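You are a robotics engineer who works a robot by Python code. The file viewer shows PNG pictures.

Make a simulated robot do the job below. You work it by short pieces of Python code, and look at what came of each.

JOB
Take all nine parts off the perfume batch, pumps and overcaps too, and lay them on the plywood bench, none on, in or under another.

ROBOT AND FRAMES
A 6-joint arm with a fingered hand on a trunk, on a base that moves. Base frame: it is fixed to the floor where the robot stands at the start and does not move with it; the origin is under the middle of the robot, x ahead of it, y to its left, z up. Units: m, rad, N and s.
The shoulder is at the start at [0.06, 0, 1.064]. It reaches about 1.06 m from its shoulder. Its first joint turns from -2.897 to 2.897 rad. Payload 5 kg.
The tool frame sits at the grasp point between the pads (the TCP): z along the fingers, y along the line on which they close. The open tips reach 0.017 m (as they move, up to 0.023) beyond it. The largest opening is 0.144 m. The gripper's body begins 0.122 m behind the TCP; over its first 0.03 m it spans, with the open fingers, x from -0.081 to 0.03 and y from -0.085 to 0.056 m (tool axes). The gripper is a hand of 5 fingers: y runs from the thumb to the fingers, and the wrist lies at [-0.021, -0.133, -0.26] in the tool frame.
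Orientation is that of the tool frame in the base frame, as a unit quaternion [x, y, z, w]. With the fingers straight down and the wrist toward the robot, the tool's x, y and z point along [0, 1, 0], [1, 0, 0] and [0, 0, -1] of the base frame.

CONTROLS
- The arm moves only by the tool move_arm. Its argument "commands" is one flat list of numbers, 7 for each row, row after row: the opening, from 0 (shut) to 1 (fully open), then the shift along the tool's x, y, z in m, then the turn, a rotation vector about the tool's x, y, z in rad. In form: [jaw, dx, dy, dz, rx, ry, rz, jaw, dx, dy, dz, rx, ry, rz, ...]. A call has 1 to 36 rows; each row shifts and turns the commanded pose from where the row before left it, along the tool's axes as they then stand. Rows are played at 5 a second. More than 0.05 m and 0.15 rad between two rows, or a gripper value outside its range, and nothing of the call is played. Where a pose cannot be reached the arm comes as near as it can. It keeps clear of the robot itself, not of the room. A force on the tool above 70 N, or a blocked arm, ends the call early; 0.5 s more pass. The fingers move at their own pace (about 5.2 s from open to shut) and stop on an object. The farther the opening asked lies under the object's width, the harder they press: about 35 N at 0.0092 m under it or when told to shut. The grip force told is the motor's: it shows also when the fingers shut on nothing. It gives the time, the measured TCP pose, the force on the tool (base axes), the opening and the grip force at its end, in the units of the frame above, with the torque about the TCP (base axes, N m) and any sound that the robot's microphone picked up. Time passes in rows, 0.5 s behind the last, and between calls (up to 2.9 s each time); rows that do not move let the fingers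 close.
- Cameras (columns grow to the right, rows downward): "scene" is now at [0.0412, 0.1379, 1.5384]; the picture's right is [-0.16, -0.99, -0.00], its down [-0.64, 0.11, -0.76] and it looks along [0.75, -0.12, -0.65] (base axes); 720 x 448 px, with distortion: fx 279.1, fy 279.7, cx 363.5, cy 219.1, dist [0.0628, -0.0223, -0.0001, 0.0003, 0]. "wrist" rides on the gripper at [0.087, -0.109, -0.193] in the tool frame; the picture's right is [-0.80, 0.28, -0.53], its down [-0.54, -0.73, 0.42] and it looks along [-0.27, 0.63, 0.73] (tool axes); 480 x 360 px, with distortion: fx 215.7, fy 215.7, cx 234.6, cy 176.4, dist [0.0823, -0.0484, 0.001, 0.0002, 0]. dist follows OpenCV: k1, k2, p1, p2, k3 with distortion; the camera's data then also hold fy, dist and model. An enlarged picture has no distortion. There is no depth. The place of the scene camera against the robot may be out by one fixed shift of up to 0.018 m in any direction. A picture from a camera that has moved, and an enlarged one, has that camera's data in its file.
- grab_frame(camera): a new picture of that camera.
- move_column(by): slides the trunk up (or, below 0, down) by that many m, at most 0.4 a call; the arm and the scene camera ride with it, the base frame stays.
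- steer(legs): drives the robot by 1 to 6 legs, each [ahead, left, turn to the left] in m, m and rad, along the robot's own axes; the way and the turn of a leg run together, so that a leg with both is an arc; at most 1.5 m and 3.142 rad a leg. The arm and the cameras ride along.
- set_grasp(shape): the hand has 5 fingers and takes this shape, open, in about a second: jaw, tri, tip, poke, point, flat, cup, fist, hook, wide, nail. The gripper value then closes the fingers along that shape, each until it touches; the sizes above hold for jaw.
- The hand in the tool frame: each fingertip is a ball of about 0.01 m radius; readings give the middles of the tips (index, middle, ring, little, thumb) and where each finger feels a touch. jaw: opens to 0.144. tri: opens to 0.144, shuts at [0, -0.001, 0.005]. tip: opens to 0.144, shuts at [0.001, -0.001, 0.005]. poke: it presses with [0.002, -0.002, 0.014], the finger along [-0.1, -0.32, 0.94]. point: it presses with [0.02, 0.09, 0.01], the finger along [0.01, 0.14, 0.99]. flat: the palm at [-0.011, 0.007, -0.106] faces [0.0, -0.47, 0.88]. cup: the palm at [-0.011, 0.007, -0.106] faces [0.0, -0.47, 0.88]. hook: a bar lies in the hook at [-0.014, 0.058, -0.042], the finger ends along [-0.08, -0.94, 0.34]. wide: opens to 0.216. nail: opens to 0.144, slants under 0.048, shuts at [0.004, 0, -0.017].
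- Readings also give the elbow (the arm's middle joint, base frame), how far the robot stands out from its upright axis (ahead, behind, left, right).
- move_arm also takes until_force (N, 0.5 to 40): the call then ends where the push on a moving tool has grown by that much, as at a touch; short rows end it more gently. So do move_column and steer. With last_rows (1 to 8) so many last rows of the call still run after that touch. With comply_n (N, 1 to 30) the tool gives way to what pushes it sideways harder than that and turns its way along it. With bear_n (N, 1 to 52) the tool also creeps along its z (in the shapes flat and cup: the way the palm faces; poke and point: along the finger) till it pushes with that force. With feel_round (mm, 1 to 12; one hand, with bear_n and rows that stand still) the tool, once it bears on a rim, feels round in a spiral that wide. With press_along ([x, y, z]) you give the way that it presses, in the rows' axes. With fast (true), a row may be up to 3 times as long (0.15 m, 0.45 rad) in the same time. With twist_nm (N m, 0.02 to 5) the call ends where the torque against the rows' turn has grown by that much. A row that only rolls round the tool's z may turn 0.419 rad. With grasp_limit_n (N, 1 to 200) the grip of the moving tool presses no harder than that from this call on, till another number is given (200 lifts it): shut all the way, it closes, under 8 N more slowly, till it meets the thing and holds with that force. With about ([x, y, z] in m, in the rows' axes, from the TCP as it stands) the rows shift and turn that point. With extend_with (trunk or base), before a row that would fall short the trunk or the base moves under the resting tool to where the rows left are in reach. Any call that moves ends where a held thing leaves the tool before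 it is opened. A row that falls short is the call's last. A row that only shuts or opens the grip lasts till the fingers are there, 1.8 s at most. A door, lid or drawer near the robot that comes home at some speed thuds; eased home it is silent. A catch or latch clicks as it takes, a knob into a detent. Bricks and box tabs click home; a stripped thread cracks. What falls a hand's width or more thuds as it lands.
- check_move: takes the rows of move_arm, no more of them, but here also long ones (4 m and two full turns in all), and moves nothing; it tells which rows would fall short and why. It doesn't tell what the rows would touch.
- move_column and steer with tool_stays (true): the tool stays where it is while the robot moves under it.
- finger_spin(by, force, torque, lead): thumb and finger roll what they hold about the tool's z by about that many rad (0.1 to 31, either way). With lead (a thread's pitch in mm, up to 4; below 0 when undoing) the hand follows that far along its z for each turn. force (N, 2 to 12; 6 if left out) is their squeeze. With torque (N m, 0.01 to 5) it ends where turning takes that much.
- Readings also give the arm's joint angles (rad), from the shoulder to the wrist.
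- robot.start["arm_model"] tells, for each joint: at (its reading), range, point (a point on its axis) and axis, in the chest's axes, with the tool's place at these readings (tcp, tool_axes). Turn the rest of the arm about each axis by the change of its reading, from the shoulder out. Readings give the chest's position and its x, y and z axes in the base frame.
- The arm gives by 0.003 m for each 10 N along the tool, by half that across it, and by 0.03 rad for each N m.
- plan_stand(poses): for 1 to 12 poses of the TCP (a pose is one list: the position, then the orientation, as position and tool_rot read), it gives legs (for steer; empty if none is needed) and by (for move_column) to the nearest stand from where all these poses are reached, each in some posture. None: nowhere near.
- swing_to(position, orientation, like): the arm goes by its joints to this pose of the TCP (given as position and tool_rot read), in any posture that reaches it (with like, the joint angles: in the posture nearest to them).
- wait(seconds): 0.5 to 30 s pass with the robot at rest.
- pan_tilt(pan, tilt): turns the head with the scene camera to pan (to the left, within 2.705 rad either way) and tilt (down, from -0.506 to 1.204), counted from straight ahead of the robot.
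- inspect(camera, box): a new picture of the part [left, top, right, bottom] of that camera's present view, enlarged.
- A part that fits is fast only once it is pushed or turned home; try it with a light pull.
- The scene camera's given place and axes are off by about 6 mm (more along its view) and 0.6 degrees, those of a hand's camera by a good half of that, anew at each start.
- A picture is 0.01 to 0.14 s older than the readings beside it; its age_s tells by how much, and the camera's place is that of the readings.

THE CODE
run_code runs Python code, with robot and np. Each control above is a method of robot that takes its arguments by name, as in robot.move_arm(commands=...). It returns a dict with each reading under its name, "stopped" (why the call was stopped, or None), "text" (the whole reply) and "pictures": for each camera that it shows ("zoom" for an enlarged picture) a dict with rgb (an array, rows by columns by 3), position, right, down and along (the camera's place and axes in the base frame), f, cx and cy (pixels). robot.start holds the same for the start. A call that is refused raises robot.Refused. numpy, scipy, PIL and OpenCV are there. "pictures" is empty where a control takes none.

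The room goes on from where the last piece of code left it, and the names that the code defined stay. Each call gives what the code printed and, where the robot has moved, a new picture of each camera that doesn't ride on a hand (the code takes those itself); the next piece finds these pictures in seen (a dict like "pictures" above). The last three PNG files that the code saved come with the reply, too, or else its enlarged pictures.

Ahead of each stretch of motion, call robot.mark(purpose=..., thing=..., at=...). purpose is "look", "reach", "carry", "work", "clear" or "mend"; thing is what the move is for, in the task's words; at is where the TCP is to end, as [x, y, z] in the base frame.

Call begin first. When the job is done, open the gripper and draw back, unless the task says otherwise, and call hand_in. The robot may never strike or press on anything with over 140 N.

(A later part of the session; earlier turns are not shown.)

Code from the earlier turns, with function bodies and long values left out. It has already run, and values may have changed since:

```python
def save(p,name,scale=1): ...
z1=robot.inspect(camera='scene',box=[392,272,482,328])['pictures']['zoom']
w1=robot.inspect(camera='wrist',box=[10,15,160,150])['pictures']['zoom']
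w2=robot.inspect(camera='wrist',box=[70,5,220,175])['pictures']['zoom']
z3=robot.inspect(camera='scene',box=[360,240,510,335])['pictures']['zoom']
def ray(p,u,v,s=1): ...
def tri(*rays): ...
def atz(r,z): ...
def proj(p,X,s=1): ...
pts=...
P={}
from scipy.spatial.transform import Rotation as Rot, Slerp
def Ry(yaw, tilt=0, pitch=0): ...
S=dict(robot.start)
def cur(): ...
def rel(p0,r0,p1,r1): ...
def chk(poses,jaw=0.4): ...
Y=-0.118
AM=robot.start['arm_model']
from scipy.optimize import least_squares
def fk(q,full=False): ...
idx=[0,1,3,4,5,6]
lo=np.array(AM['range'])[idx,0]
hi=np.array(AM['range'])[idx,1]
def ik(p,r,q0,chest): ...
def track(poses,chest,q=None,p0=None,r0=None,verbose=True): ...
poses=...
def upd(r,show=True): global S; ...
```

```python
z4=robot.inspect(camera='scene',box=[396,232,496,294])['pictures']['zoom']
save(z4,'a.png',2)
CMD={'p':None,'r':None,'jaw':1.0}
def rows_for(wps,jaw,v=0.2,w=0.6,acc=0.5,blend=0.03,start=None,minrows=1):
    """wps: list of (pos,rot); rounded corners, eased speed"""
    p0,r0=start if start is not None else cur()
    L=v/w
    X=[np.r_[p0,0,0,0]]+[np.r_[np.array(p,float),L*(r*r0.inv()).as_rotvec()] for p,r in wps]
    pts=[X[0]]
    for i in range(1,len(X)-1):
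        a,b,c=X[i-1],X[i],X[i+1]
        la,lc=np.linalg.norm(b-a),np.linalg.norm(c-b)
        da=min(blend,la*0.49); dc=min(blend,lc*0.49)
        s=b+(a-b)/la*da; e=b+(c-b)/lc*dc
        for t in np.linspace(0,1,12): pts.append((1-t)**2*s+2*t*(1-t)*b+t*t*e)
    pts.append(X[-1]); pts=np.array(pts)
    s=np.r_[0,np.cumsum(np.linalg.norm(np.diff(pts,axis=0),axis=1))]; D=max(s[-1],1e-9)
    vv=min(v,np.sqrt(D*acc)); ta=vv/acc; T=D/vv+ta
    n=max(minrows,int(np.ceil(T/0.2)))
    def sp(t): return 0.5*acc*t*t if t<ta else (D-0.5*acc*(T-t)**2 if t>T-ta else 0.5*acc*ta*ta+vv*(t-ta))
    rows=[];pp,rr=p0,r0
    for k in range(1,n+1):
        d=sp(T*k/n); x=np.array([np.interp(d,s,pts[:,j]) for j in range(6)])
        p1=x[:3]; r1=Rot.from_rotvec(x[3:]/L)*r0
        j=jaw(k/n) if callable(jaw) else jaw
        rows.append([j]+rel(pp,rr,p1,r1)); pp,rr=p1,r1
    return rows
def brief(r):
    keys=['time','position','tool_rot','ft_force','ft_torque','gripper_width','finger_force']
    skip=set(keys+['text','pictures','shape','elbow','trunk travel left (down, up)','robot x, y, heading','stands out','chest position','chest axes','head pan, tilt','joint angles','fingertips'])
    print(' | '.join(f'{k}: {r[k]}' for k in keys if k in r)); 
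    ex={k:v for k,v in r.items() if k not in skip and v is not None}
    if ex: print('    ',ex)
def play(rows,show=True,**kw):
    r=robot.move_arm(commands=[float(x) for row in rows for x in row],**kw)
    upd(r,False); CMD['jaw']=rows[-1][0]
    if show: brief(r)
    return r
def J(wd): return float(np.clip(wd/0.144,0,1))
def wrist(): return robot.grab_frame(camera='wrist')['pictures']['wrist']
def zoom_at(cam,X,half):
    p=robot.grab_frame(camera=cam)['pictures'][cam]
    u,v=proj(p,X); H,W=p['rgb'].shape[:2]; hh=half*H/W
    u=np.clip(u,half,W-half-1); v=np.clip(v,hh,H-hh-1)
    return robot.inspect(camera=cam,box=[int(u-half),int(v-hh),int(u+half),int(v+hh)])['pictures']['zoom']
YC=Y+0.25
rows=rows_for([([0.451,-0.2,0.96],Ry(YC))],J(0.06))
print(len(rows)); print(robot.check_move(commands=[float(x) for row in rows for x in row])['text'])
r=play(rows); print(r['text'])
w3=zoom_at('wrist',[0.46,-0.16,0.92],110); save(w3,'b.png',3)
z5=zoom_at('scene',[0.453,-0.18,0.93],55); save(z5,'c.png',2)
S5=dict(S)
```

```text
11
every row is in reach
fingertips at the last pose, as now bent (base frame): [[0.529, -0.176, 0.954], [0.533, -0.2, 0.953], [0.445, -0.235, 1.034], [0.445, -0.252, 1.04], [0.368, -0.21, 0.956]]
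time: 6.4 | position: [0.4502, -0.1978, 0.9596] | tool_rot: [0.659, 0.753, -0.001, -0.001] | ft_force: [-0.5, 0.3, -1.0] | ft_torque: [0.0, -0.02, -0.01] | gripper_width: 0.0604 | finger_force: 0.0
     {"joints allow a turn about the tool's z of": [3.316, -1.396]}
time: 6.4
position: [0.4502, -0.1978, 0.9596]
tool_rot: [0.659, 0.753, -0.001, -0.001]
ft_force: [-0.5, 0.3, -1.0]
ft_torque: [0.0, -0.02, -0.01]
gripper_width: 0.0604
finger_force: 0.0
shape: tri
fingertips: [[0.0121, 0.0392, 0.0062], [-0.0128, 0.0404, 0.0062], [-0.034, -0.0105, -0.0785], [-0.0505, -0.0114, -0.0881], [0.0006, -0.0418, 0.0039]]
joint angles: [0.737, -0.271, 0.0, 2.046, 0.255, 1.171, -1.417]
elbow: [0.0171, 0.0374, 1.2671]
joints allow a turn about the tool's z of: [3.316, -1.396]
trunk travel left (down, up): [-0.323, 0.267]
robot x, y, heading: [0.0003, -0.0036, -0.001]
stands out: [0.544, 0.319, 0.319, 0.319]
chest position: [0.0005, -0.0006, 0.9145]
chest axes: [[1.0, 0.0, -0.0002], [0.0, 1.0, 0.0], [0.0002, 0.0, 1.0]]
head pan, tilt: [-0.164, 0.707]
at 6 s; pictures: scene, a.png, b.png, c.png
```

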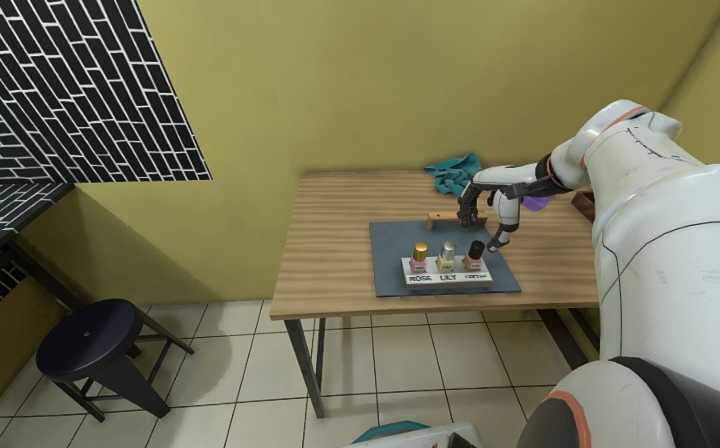

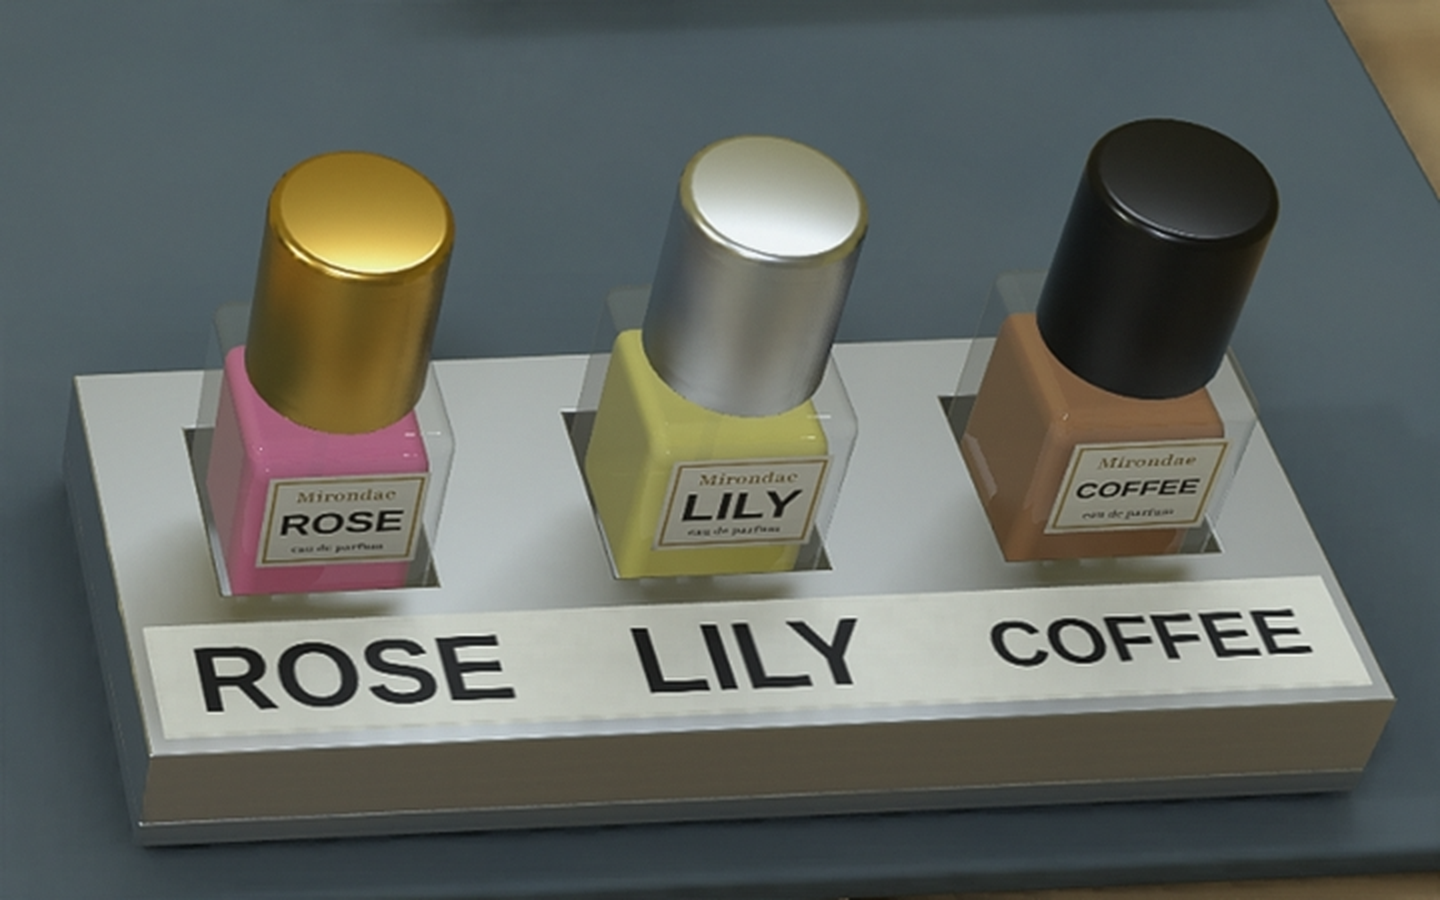

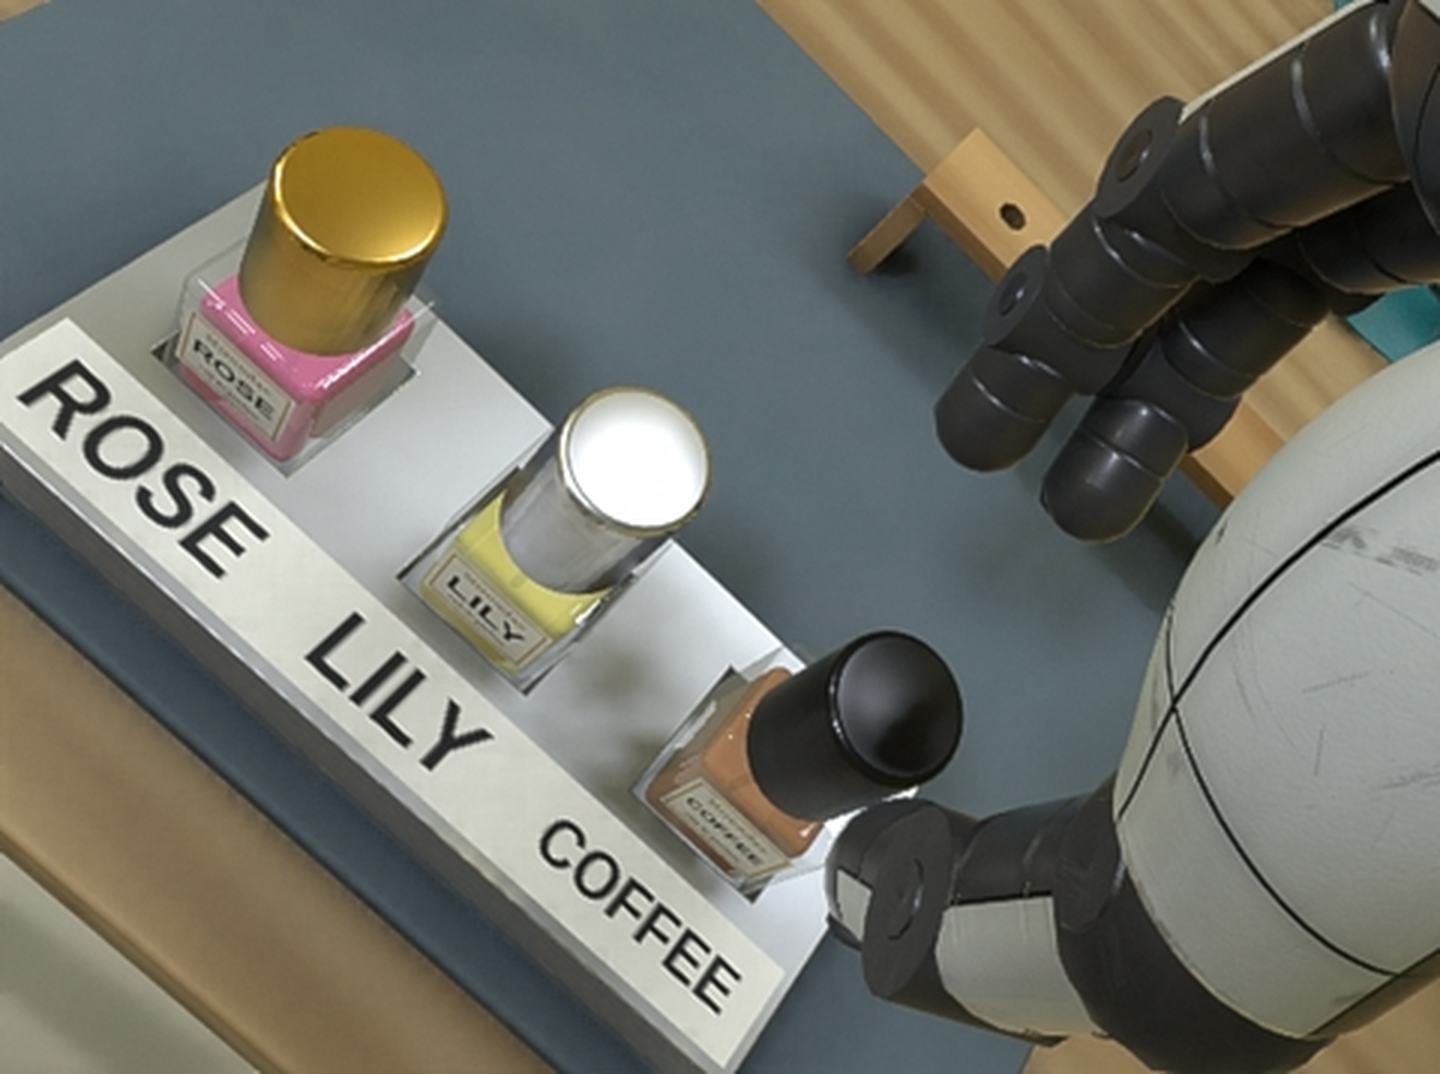

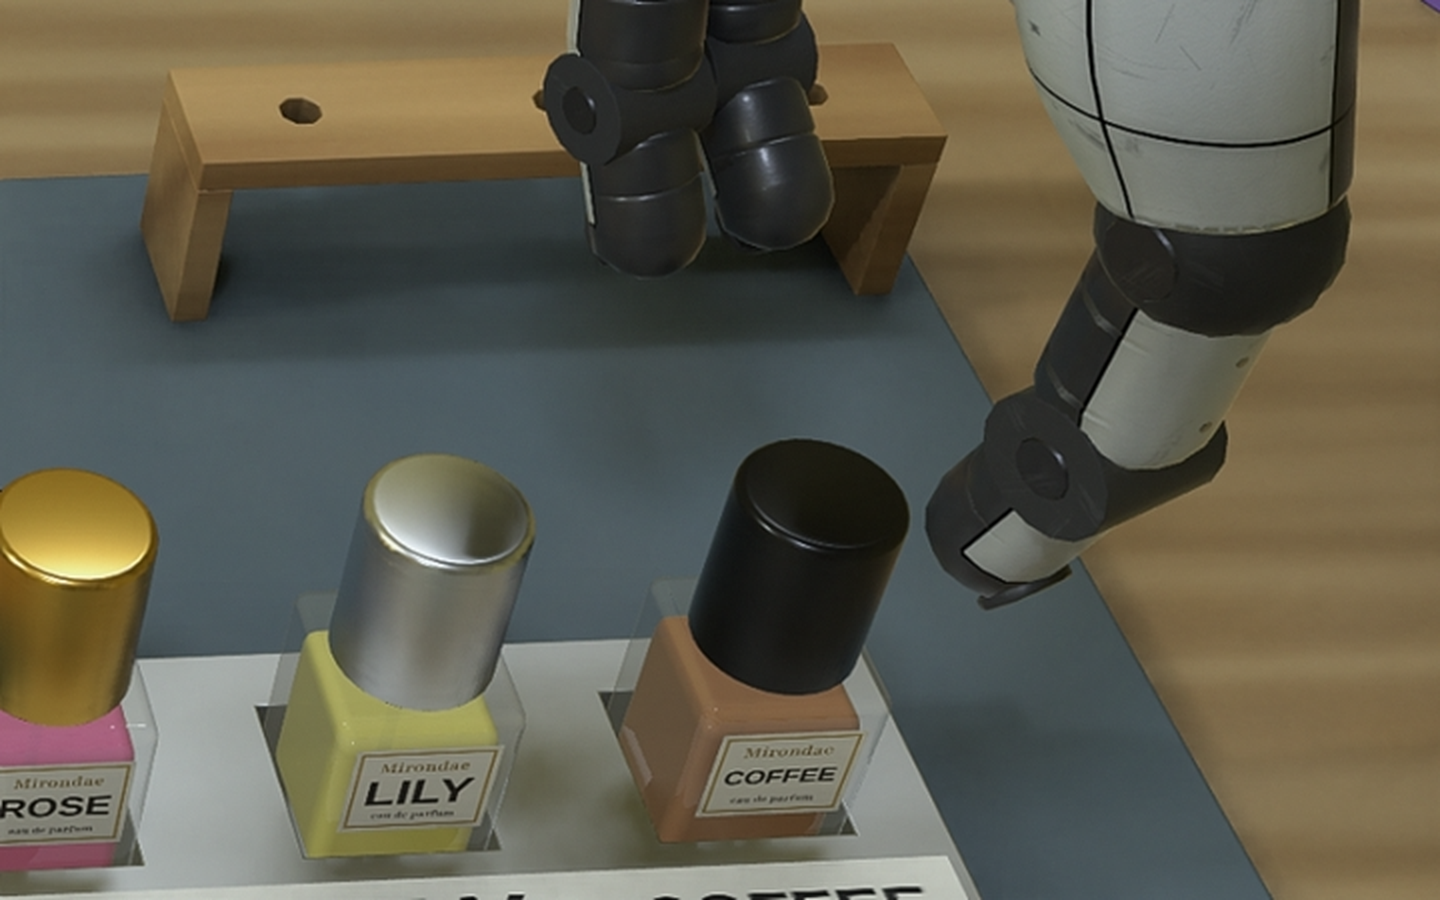

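```python
pts['gold']+=[(z4,361,215,2),(w3,358,197,3)]
pts['silver']+=[(z4,773,199,2),(w3,635,461,3)]
pts['black']+=[(z4,1183,182,2),(w3,895,710,3)]
pts['nestFL']+=[(z4,149,756,2)]
pts['nestFR']+=[(z4,1395,698,2)]
pts['h1']+=[(z5,300,110,2),(w3,1013,215,3)]
pts['pocketRoseFL']+=[(z4,220,596,2),(w3,150,351,3)]
pts['pocketLilyFL']+=[(z4,615,579,2),(w3,396,576,3)]
pts['pocketCofFL']+=[(z4,1006,562,2),(w3,632,791,3)]
pts['pocketCofFR']+=[(z4,1223,552,2),(w3,754,903,3)]
pts['pocketRoseFR']+=[(z4,441,586,2),(w3,287,477,3)]
pts['pocketLilyFR']=[(z1,812,560,2),(z4,833,569,2),(w3,526,695,3),(w1,800,681,3)]
pts['pocketCofBL']=[(z1,919,371,2),(z4,937,396,2),(w3,731,667,3)]
pts['pocketLilyBL']=[(z1,553,388,2),(z4,560,412,2),(w3,517,466,3)]
pts['rackfootL']=[(z3,623,238,2),(z5,206,320,2),(w2,695,433,3),(w3,863,276,3)]
def tips(s):
    return np.array(s['position'])+Rot.from_quat(s['tool_rot']).apply(np.array(s['fingertips']))
T5=tips(S5)
for i in (0,1,4): print(i,T5[i],proj(z5,T5[i],2),proj(w3,T5[i],3))
known=[(T5[0],(z5,649,222,2)),(T5[1],(z5,773,196,2)),(T5[4],(z5,997,530,2)),(T5[0],(w3,986,420,3)),(T5[1],(w3,1094,490,3))]
def iswrist(p): return p['position'][0]>0.1
CAL=np.zeros(12)
def corr(p,c=None):
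    c=CAL if c is None else c
    c=c[6:12] if iswrist(p) else c[:6]
    M=np.array([p['right'],p['down'],p['along']]).T
    M2=M@Rot.from_rotvec(c[3:]).as_matrix()
    q=dict(p); q['position']=p['position']+M@c[:3]; q['right'],q['down'],q['along']=M2.T
    return q
def bundle():
    global CAL
    names=list(pts)
    for n in names:
        if n not in P: P[n]=tri(*[ray(*a) for a in pts[n]])[0]
    def f(x):
        c=x[:12]; res=list(c/np.array([.012]*3+[.008]*3+[.003]*3+[.005]*3))
        for i,n in enumerate(names):
            X=x[12+3*i:15+3*i]
            for p,u,v,s in pts[n]:
                o,d=ray(corr(p,c),u,v,s); res+=list(np.cross(X-o,d)/0.0007)
        for X,(p,u,v,s) in known:
            o,d=ray(corr(p,c),u,v,s); res+=list(np.cross(X-o,d)/0.001)
        return np.array(res)
    s=least_squares(f,np.r_[CAL,np.concatenate([P[n] for n in names])])
    CAL=s.x[:12]
    for i,n in enumerate(names): P[n]=s.x[12+3*i:15+3*i]; print(n,P[n])
    print(CAL,np.sqrt(np.mean(s.fun**2)),s.fun[-15:])
bundle()
```

```text
0 [ 0.4874 -0.1806  0.9533] [680.9972 223.9588] [956.7437 443.2068]
1 [ 0.4919 -0.2051  0.9533] [799.1901 192.6365] [1066.0801  509.147 ]
4 [ 0.4087 -0.2027  0.9558] [1029.2537  516.9058] [861.5815 903.809 ]
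gold [ 0.4636 -0.0724  0.9222]
silver [ 0.456  -0.1371  0.922 ]
black [ 0.4483 -0.2017  0.9222]
nestFL [ 0.4192 -0.0322  0.8524]
nestFR [ 0.3965 -0.2307  0.8519]
nestFRb [ 0.3974 -0.2313  0.8263]
matBL [0.675  0.0083 0.8254]
matFR [ 0.3783 -0.2975  0.8256]
h1 [ 0.6189 -0.181   0.8722]
h2 [ 0.6124 -0.2357  0.8717]
h3 [ 0.6063 -0.2906  0.8715]
rackfoot [ 0.5871 -0.3132  0.827 ]
pocketRoseFL [ 0.4482 -0.0526  0.8523]
pocketLilyFL [ 0.4406 -0.1172  0.852 ]
pocketCofFL [ 0.4335 -0.1822  0.8515]
pocketCofFR [ 0.4288 -0.2174  0.8528]
pocketRoseFR [ 0.4437 -0.0884  0.8528]
pocketLilyFR [ 0.4365 -0.1532  0.8521]
pocketCofBL [ 0.4691 -0.1862  0.8515]
pocketLilyBL [ 0.4765 -0.1213  0.8518]
rackfootL [ 0.6046 -0.162   0.8273]
[ 0.0116 -0.0014  0.01    0.0004 -0.0033  0.0053 -0.0051  0.0024 -0.0013
 -0.0044  0.0012  0.0044] 0.29518262621362645 [-0.2642 -0.7846  0.2899 -0.1537  0.2896 -0.3819  0.9348  0.661   0.28
 -0.1232 -0.7441  0.1105 -0.4226 -0.1012 -0.3141]
at 6 s; pictures: none, as the robot has not moved
```

```python
def onaxis(p,u,v,s,c,r=0):
    # point of the ray at horizontal distance r before the vertical axis through c; returns z and side offset
    o,d=ray(corr(p),u,v,s); h=d[:2]/np.linalg.norm(d[:2])
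    t=((np.array(c[:2])-o[:2])@h-r)/np.linalg.norm(d[:2]); X=o+t*d
    e=X[:2]-np.array(c[:2])
    return round(X[2],4), round(h[0]*e[1]-h[1]*e[0],4)
print('edges',onaxis(z4,256,270,2,P['gold']),onaxis(z4,441,300,2,P['gold']))
print('cap bottom',onaxis(z4,318,428,2,P['gold'],0.014))
print('shoulder',onaxis(z4,316,440,2,P['gold'],0.018))
g=P['black'].copy(); g[2]=0.912
r=play(rows_for([(g,Ry(YC))],J(0.042),v=0.1))
r=play([[0,0,0,0,0,0,0]],grasp_limit_n=15); print(r['text'])
save(zoom_at('wrist',g,60),'b.png',2); save(zoom_at('scene',g-[0,0,0.02],40),'c.png',1.5)
```

```text
edges (np.float64(0.906), np.float64(0.0145)) (np.float64(0.9075), np.float64(-0.0144))
cap bottom (np.float64(0.8874), np.float64(0.0007))
shoulder (np.float64(0.889), np.float64(0.0007))
time: 7.7 | position: [0.4484, -0.2031, 0.9121] | tool_rot: [0.659, 0.752, -0.001, 0.0] | ft_force: [-0.1, -0.1, -0.3] | ft_torque: [-0.02, 0.02, -0.01] | gripper_width: 0.0414 | finger_force: 0.1
     {"joints allow a turn about the tool's z of": [0.524, -1.396]}
time: 9.4 | position: [0.4484, -0.203, 0.9118] | tool_rot: [0.659, 0.752, -0.001, 0.0] | ft_force: [0.0, -0.2, 0.3] | ft_torque: [-0.03, -0.03, -0.03] | gripper_width: 0.0211 | finger_force: 14.8
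     {'mean force': [-0.05, -0.02, 0.13], 'touch': [[0.0094, 0.0117, 0.0049], [-0.0072, 0.0118, 0.0051], None, None, [-0.0009, -0.0139, 0.004]], "joints allow a turn about the tool's z of": [0.524, -1.396]}
time: 9.4
position: [0.4484, -0.203, 0.9118]
tool_rot: [0.659, 0.752, -0.001, 0.0]
ft_force: [0.0, -0.2, 0.3]
mean force: [-0.05, -0.02, 0.13]
ft_torque: [-0.03, -0.03, -0.03]
gripper_width: 0.0211
finger_force: 14.8
shape: tri
fingertips: [[0.0124, 0.0191, 0.0065], [-0.0135, 0.0172, 0.0048], [-0.0355, -0.0102, -0.0855], [-0.0508, -0.0098, -0.0944], [-0.0004, -0.0222, 0.0045]]
touch: [[0.0094, 0.0117, 0.0049], [-0.0072, 0.0118, 0.0051], -, -, [-0.0009, -0.0139, 0.004]]
joint angles: [0.75, -0.243, 0.0, 2.14, 0.349, 1.056, -1.48]
elbow: [0.0262, 0.0312, 1.2647]
joints allow a turn about the tool's z of: [0.524, -1.396]
trunk travel left (down, up): [-0.323, 0.267]
robot x, y, heading: [0.0003, -0.0036, -0.001]
stands out: [0.526, 0.319, 0.319, 0.319]
chest position: [0.0005, -0.0007, 0.9145]
chest axes: [[1.0, 0.0, -0.0002], [0.0, 1.0, 0.0001], [0.0002, -0.0001, 1.0]]
head pan, tilt: [-0.164, 0.707]
at 9 s; pictures: scene, b.png, c.png
```

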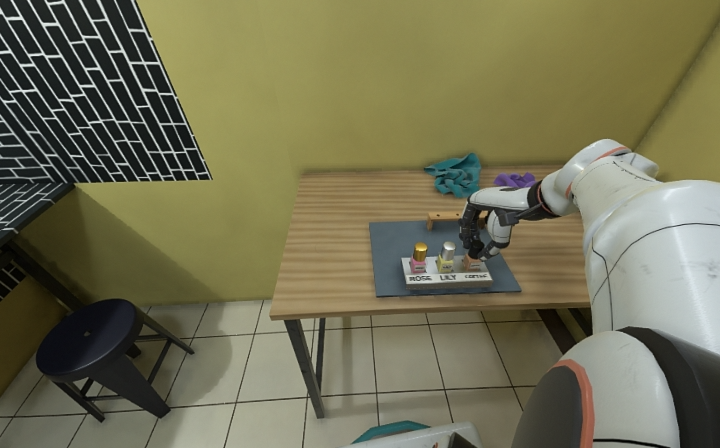

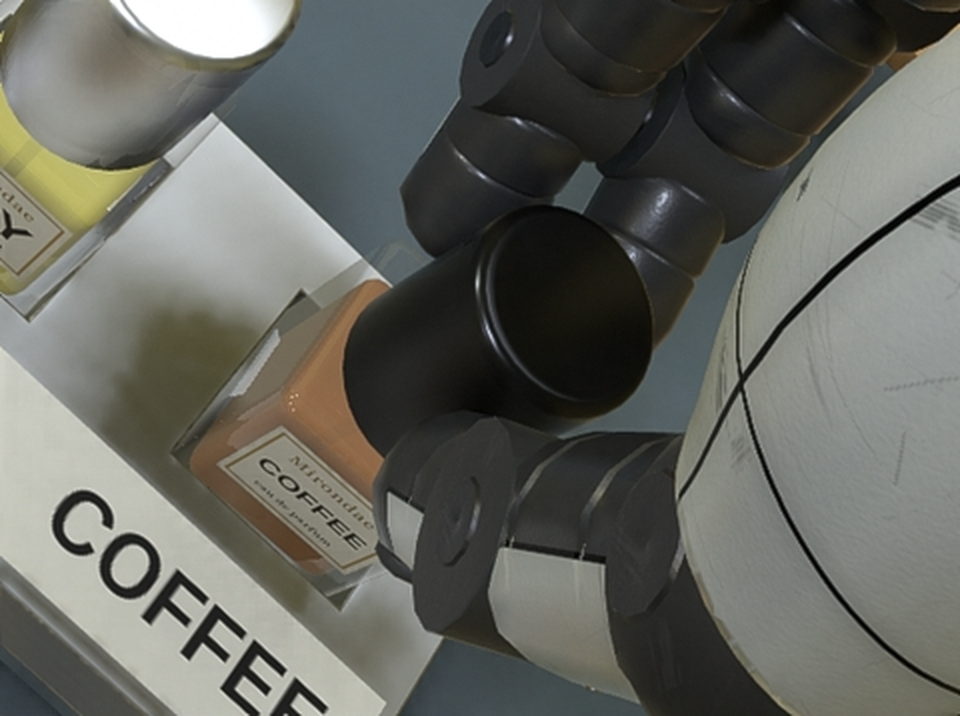

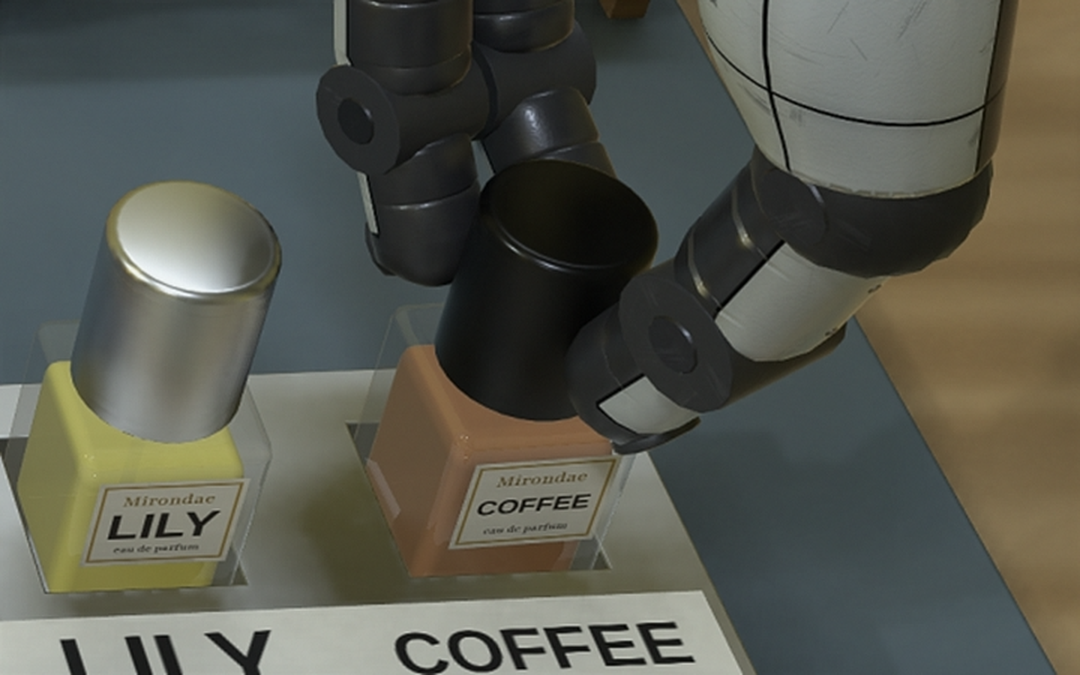

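```python
robot.mark(purpose='work',thing='black overcap of the COFFEE bottle',at=[0.448,-0.203,0.96])
r=play([[0,0,0,-0.003,0,0,0]]*4,until_force=14)
save(zoom_at('wrist',g,60),'b.png',2); save(zoom_at('scene',g-[0,0,0.02],40),'c.png',1.5)
```

```text
time: 10.7 | position: [0.4498, -0.2017, 0.9229] | tool_rot: [0.659, 0.752, -0.001, 0.0] | ft_force: [-0.6, -0.4, -1.3] | ft_torque: [0.0, -0.01, -0.01] | gripper_width: 0.0203 | finger_force: 14.9
     {'touch': [[0.0089, 0.0123, 0.0055], [-0.0068, 0.0124, 0.0051], None, None, [0.0004, -0.0136, 0.004]], "joints allow a turn about the tool's z of": [4.538, -1.396]}
at 11 s; pictures: scene, b.png, c.png
```

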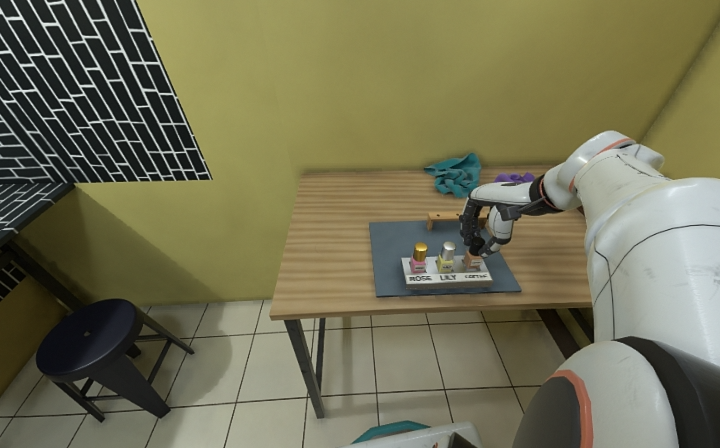

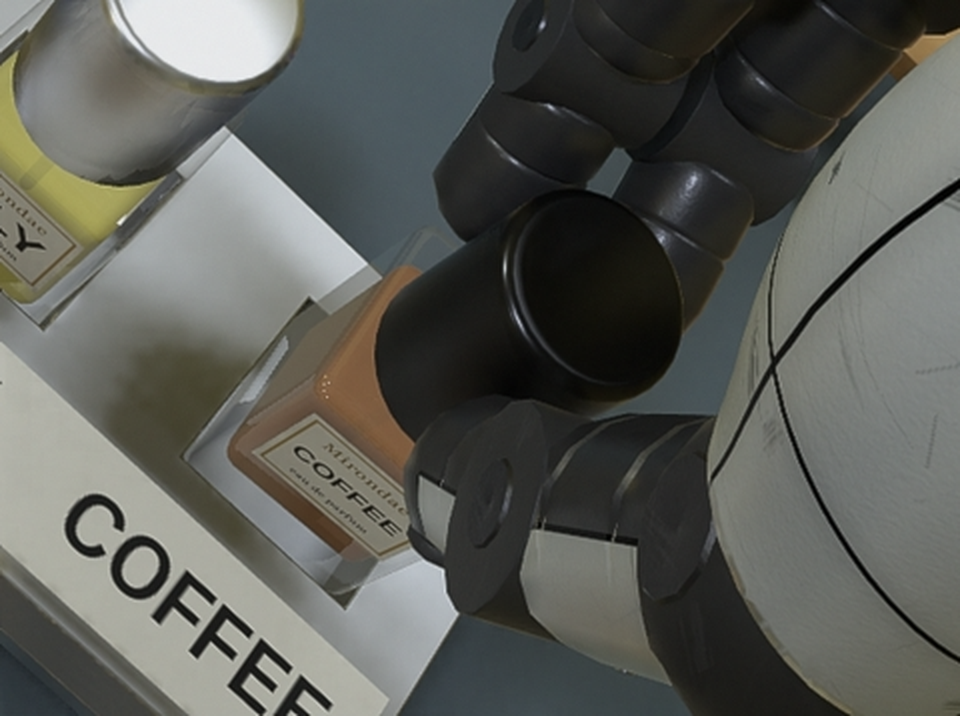

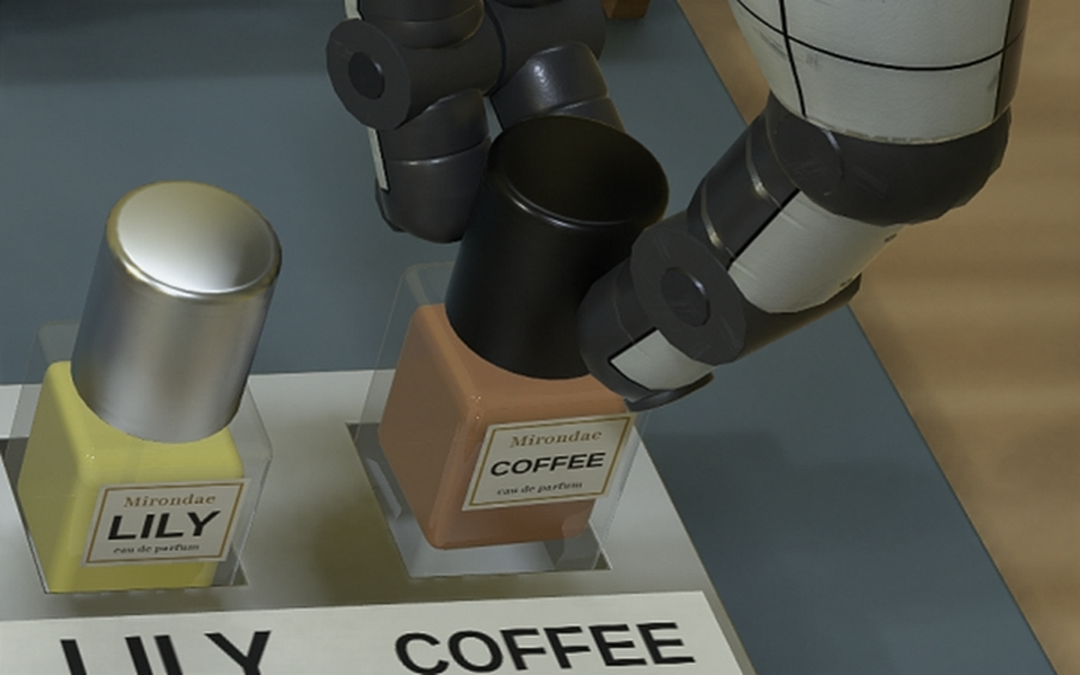

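```python
robot.mark(purpose='work',thing='black overcap of the COFFEE bottle',at=[0.4485,-0.202,0.912])
r=play([[0,0,0,0.004,0,0,0],[0,0,0,0.004,0,0,0],[0,0,0,0.003,0,0,0]],until_force=4)
zA=zoom_at('scene',[0.45,-0.14,0.87],55)
r=play([[0,0,0,0,0,0,-0.04]]*8,twist_nm=0.15); print(r['fingertips'])
zB=zoom_at('scene',[0.45,-0.14,0.87],55)
save(zA,'a.png',1.5);save(zoom_at('wrist',g,60),'b.png',2); save(zB,'c.png',1.5)
```

```text
time: 11.8 | position: [0.4491, -0.2029, 0.912] | tool_rot: [0.659, 0.752, -0.001, 0.0] | ft_force: [0.2, -0.3, -0.4] | ft_torque: [-0.05, -0.01, -0.02] | gripper_width: 0.0203 | finger_force: 15.1
     {'touch': [[0.0081, 0.0115, 0.0062], [-0.0065, 0.0117, 0.0045], None, None, [0.0008, -0.0131, 0.0036]], "joints allow a turn about the tool's z of": [0.524, -1.396]}
time: 14.3 | position: [0.4499, -0.2021, 0.9121] | tool_rot: [0.531, 0.848, -0.001, 0.004] | ft_force: [-1.0, -1.0, -2.6] | ft_torque: [-0.04, 0.0, -0.12] | gripper_width: 0.0206 | finger_force: 15.4
     {'touch': [[0.0111, 0.012, 0.0045], [-0.0066, 0.0116, 0.0047], None, None, [0.002, -0.0143, 0.0042]], "joints allow a turn about the tool's z of": [0.873, -1.047]}
[[0.0138, 0.0194, 0.0061], [-0.0125, 0.0158, 0.0052], [-0.0367, -0.0071, -0.0927], [-0.0531, -0.0078, -0.1002], [0.0003, -0.0214, 0.0045]]
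at 14 s; pictures: scene, a.png, b.png, c.png
```

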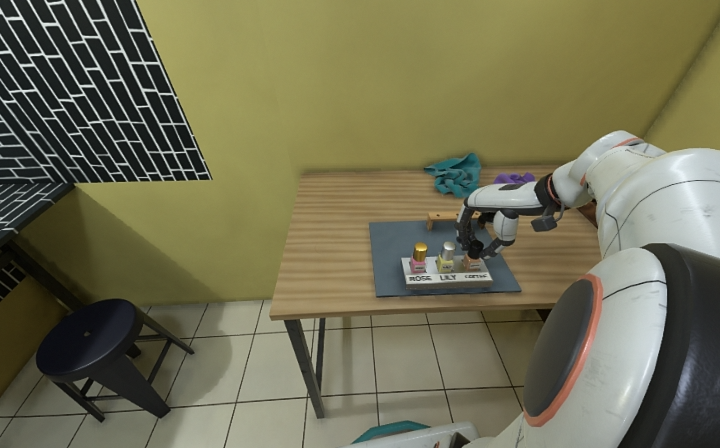

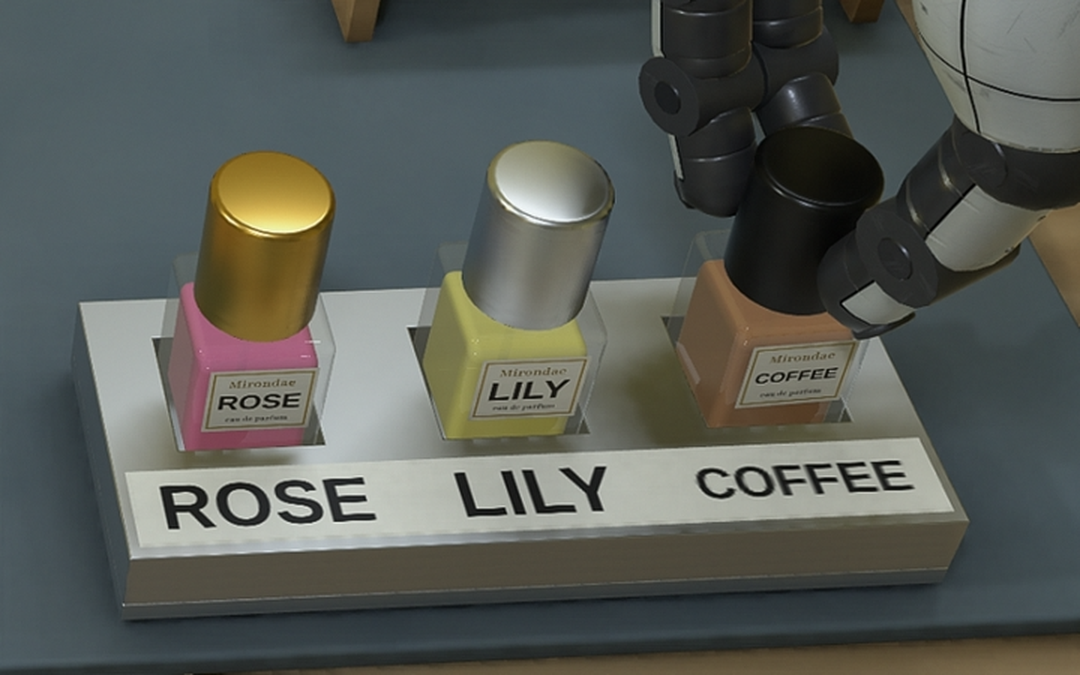

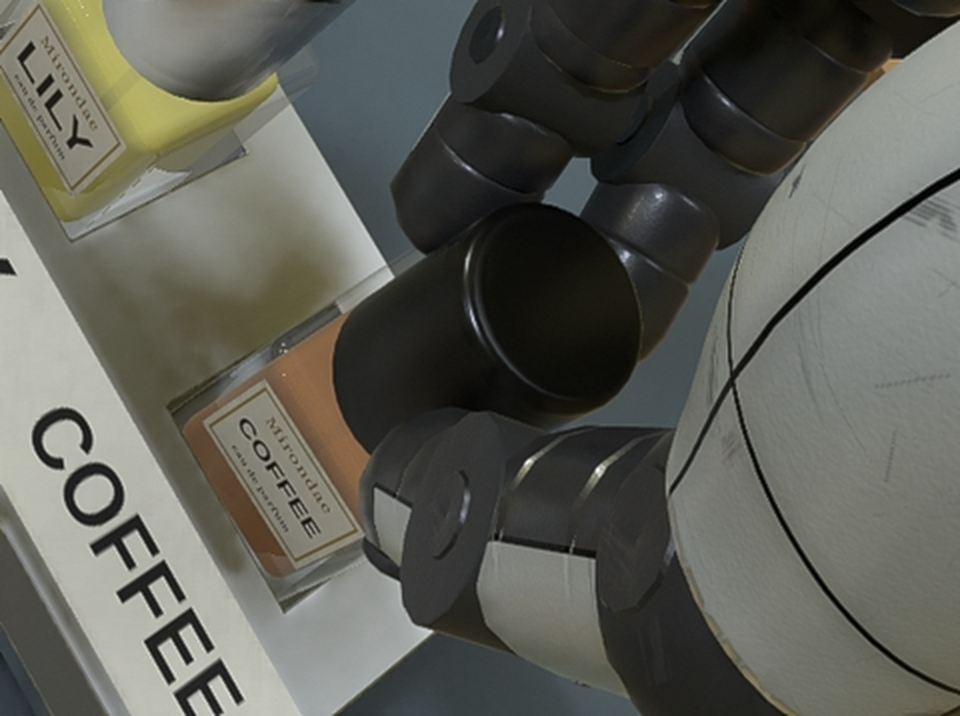

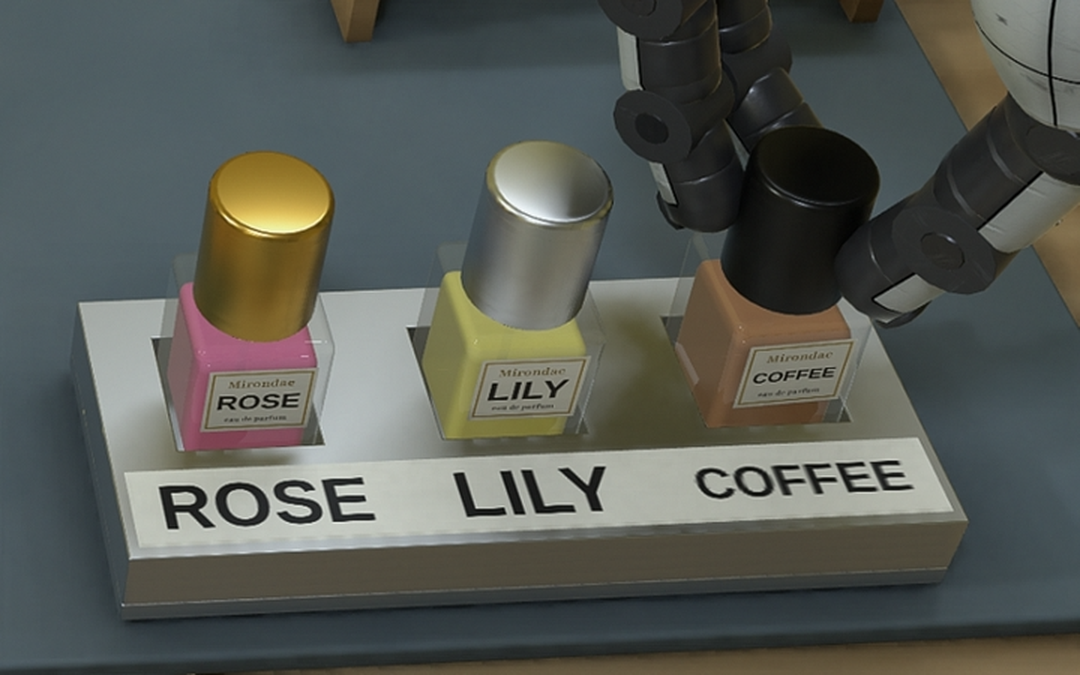

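```python
r=play([[0,0,0,-0.001,0,0,-0.05]]*5,twist_nm=0.25); print(r['fingertips'])
zB=zoom_at('scene',[0.45,-0.14,0.87],55)
save(zoom_at('wrist',g,60),'b.png',2); save(zB,'c.png',1.5)
```

```text
time: 15.5 | position: [0.4493, -0.2028, 0.918] | tool_rot: [0.421, 0.907, 0.0, 0.004] | ft_force: [-0.2, -0.1, -0.3] | ft_torque: [-0.01, -0.01, -0.01] | gripper_width: 0.0197 | finger_force: 15.0
     {'touch': [[0.0089, 0.0119, 0.005], [-0.0063, 0.0113, 0.0048], None, None, [-0.0017, -0.0131, 0.0041]], "joints allow a turn about the tool's z of": [5.061, -0.698], 'heard': 'pop'}
[[0.0133, 0.0191, 0.0045], [-0.012, 0.0181, 0.0049], [-0.0367, -0.0071, -0.0927], [-0.0531, -0.0078, -0.1002], [-0.0021, -0.0222, 0.0045]]
at 16 s; pictures: scene, b.png, c.png
```

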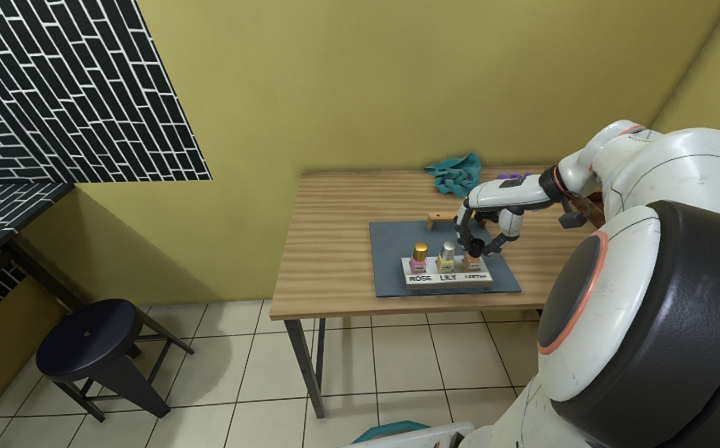

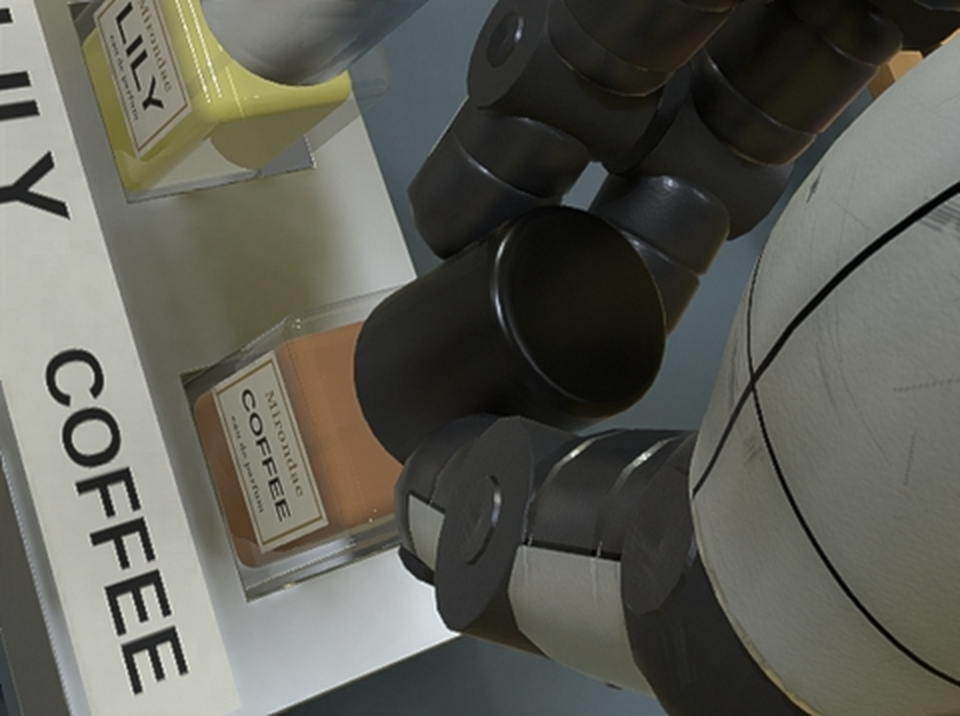

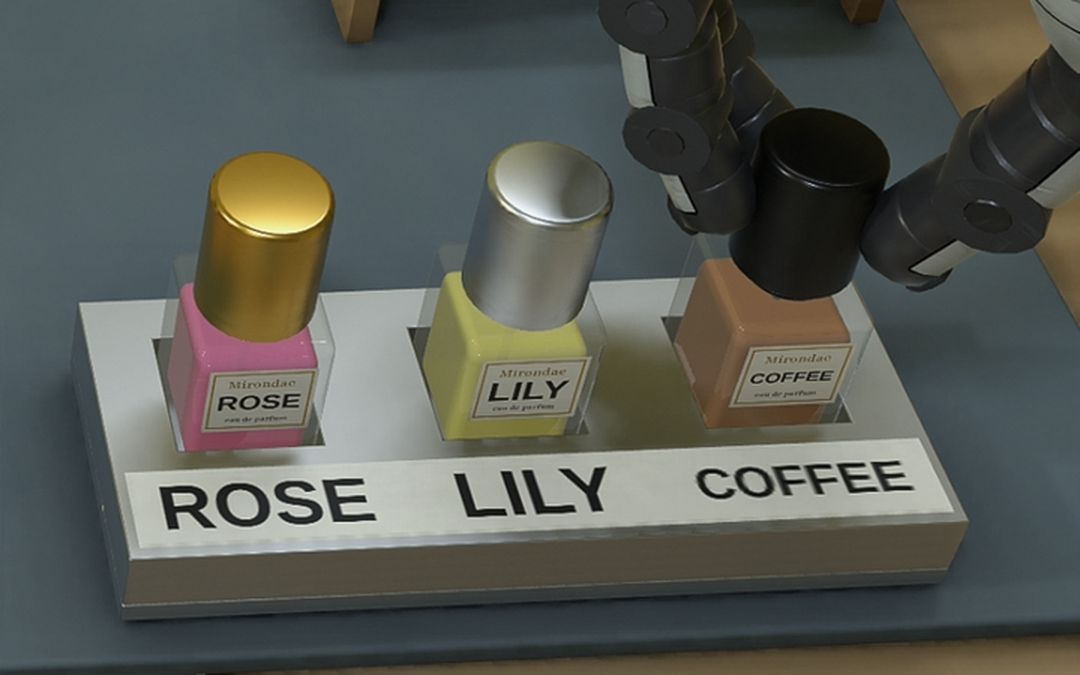

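```python
robot.mark(purpose='carry',thing='black overcap of the COFFEE bottle',at=[0.55,-0.50,0.847])
p_,r_=cur()
r=play(rows_for([([p_[0],p_[1],0.962],r_)],0,v=0.08))
zB=zoom_at('scene',[0.45,-0.2,0.905],45)
wB=zoom_at('wrist',g,60)
save(wB,'b.png',3); save(zB,'c.png',2)
```

```text
time: 16.7 | position: [0.4481, -0.202, 0.962] | tool_rot: [0.423, 0.906, 0.001, 0.002] | ft_force: [0.8, 0.5, 0.3] | ft_torque: [0.04, -0.03, 0.0] | gripper_width: 0.0205 | finger_force: 14.8
     {'touch': [[0.01, 0.0133, 0.0043], [-0.0077, 0.0111, 0.0039], None, None, [0.0005, -0.0128, 0.0037]], "joints allow a turn about the tool's z of": [3.84, -0.698]}
at 17 s; pictures: scene, b.png, c.png
```

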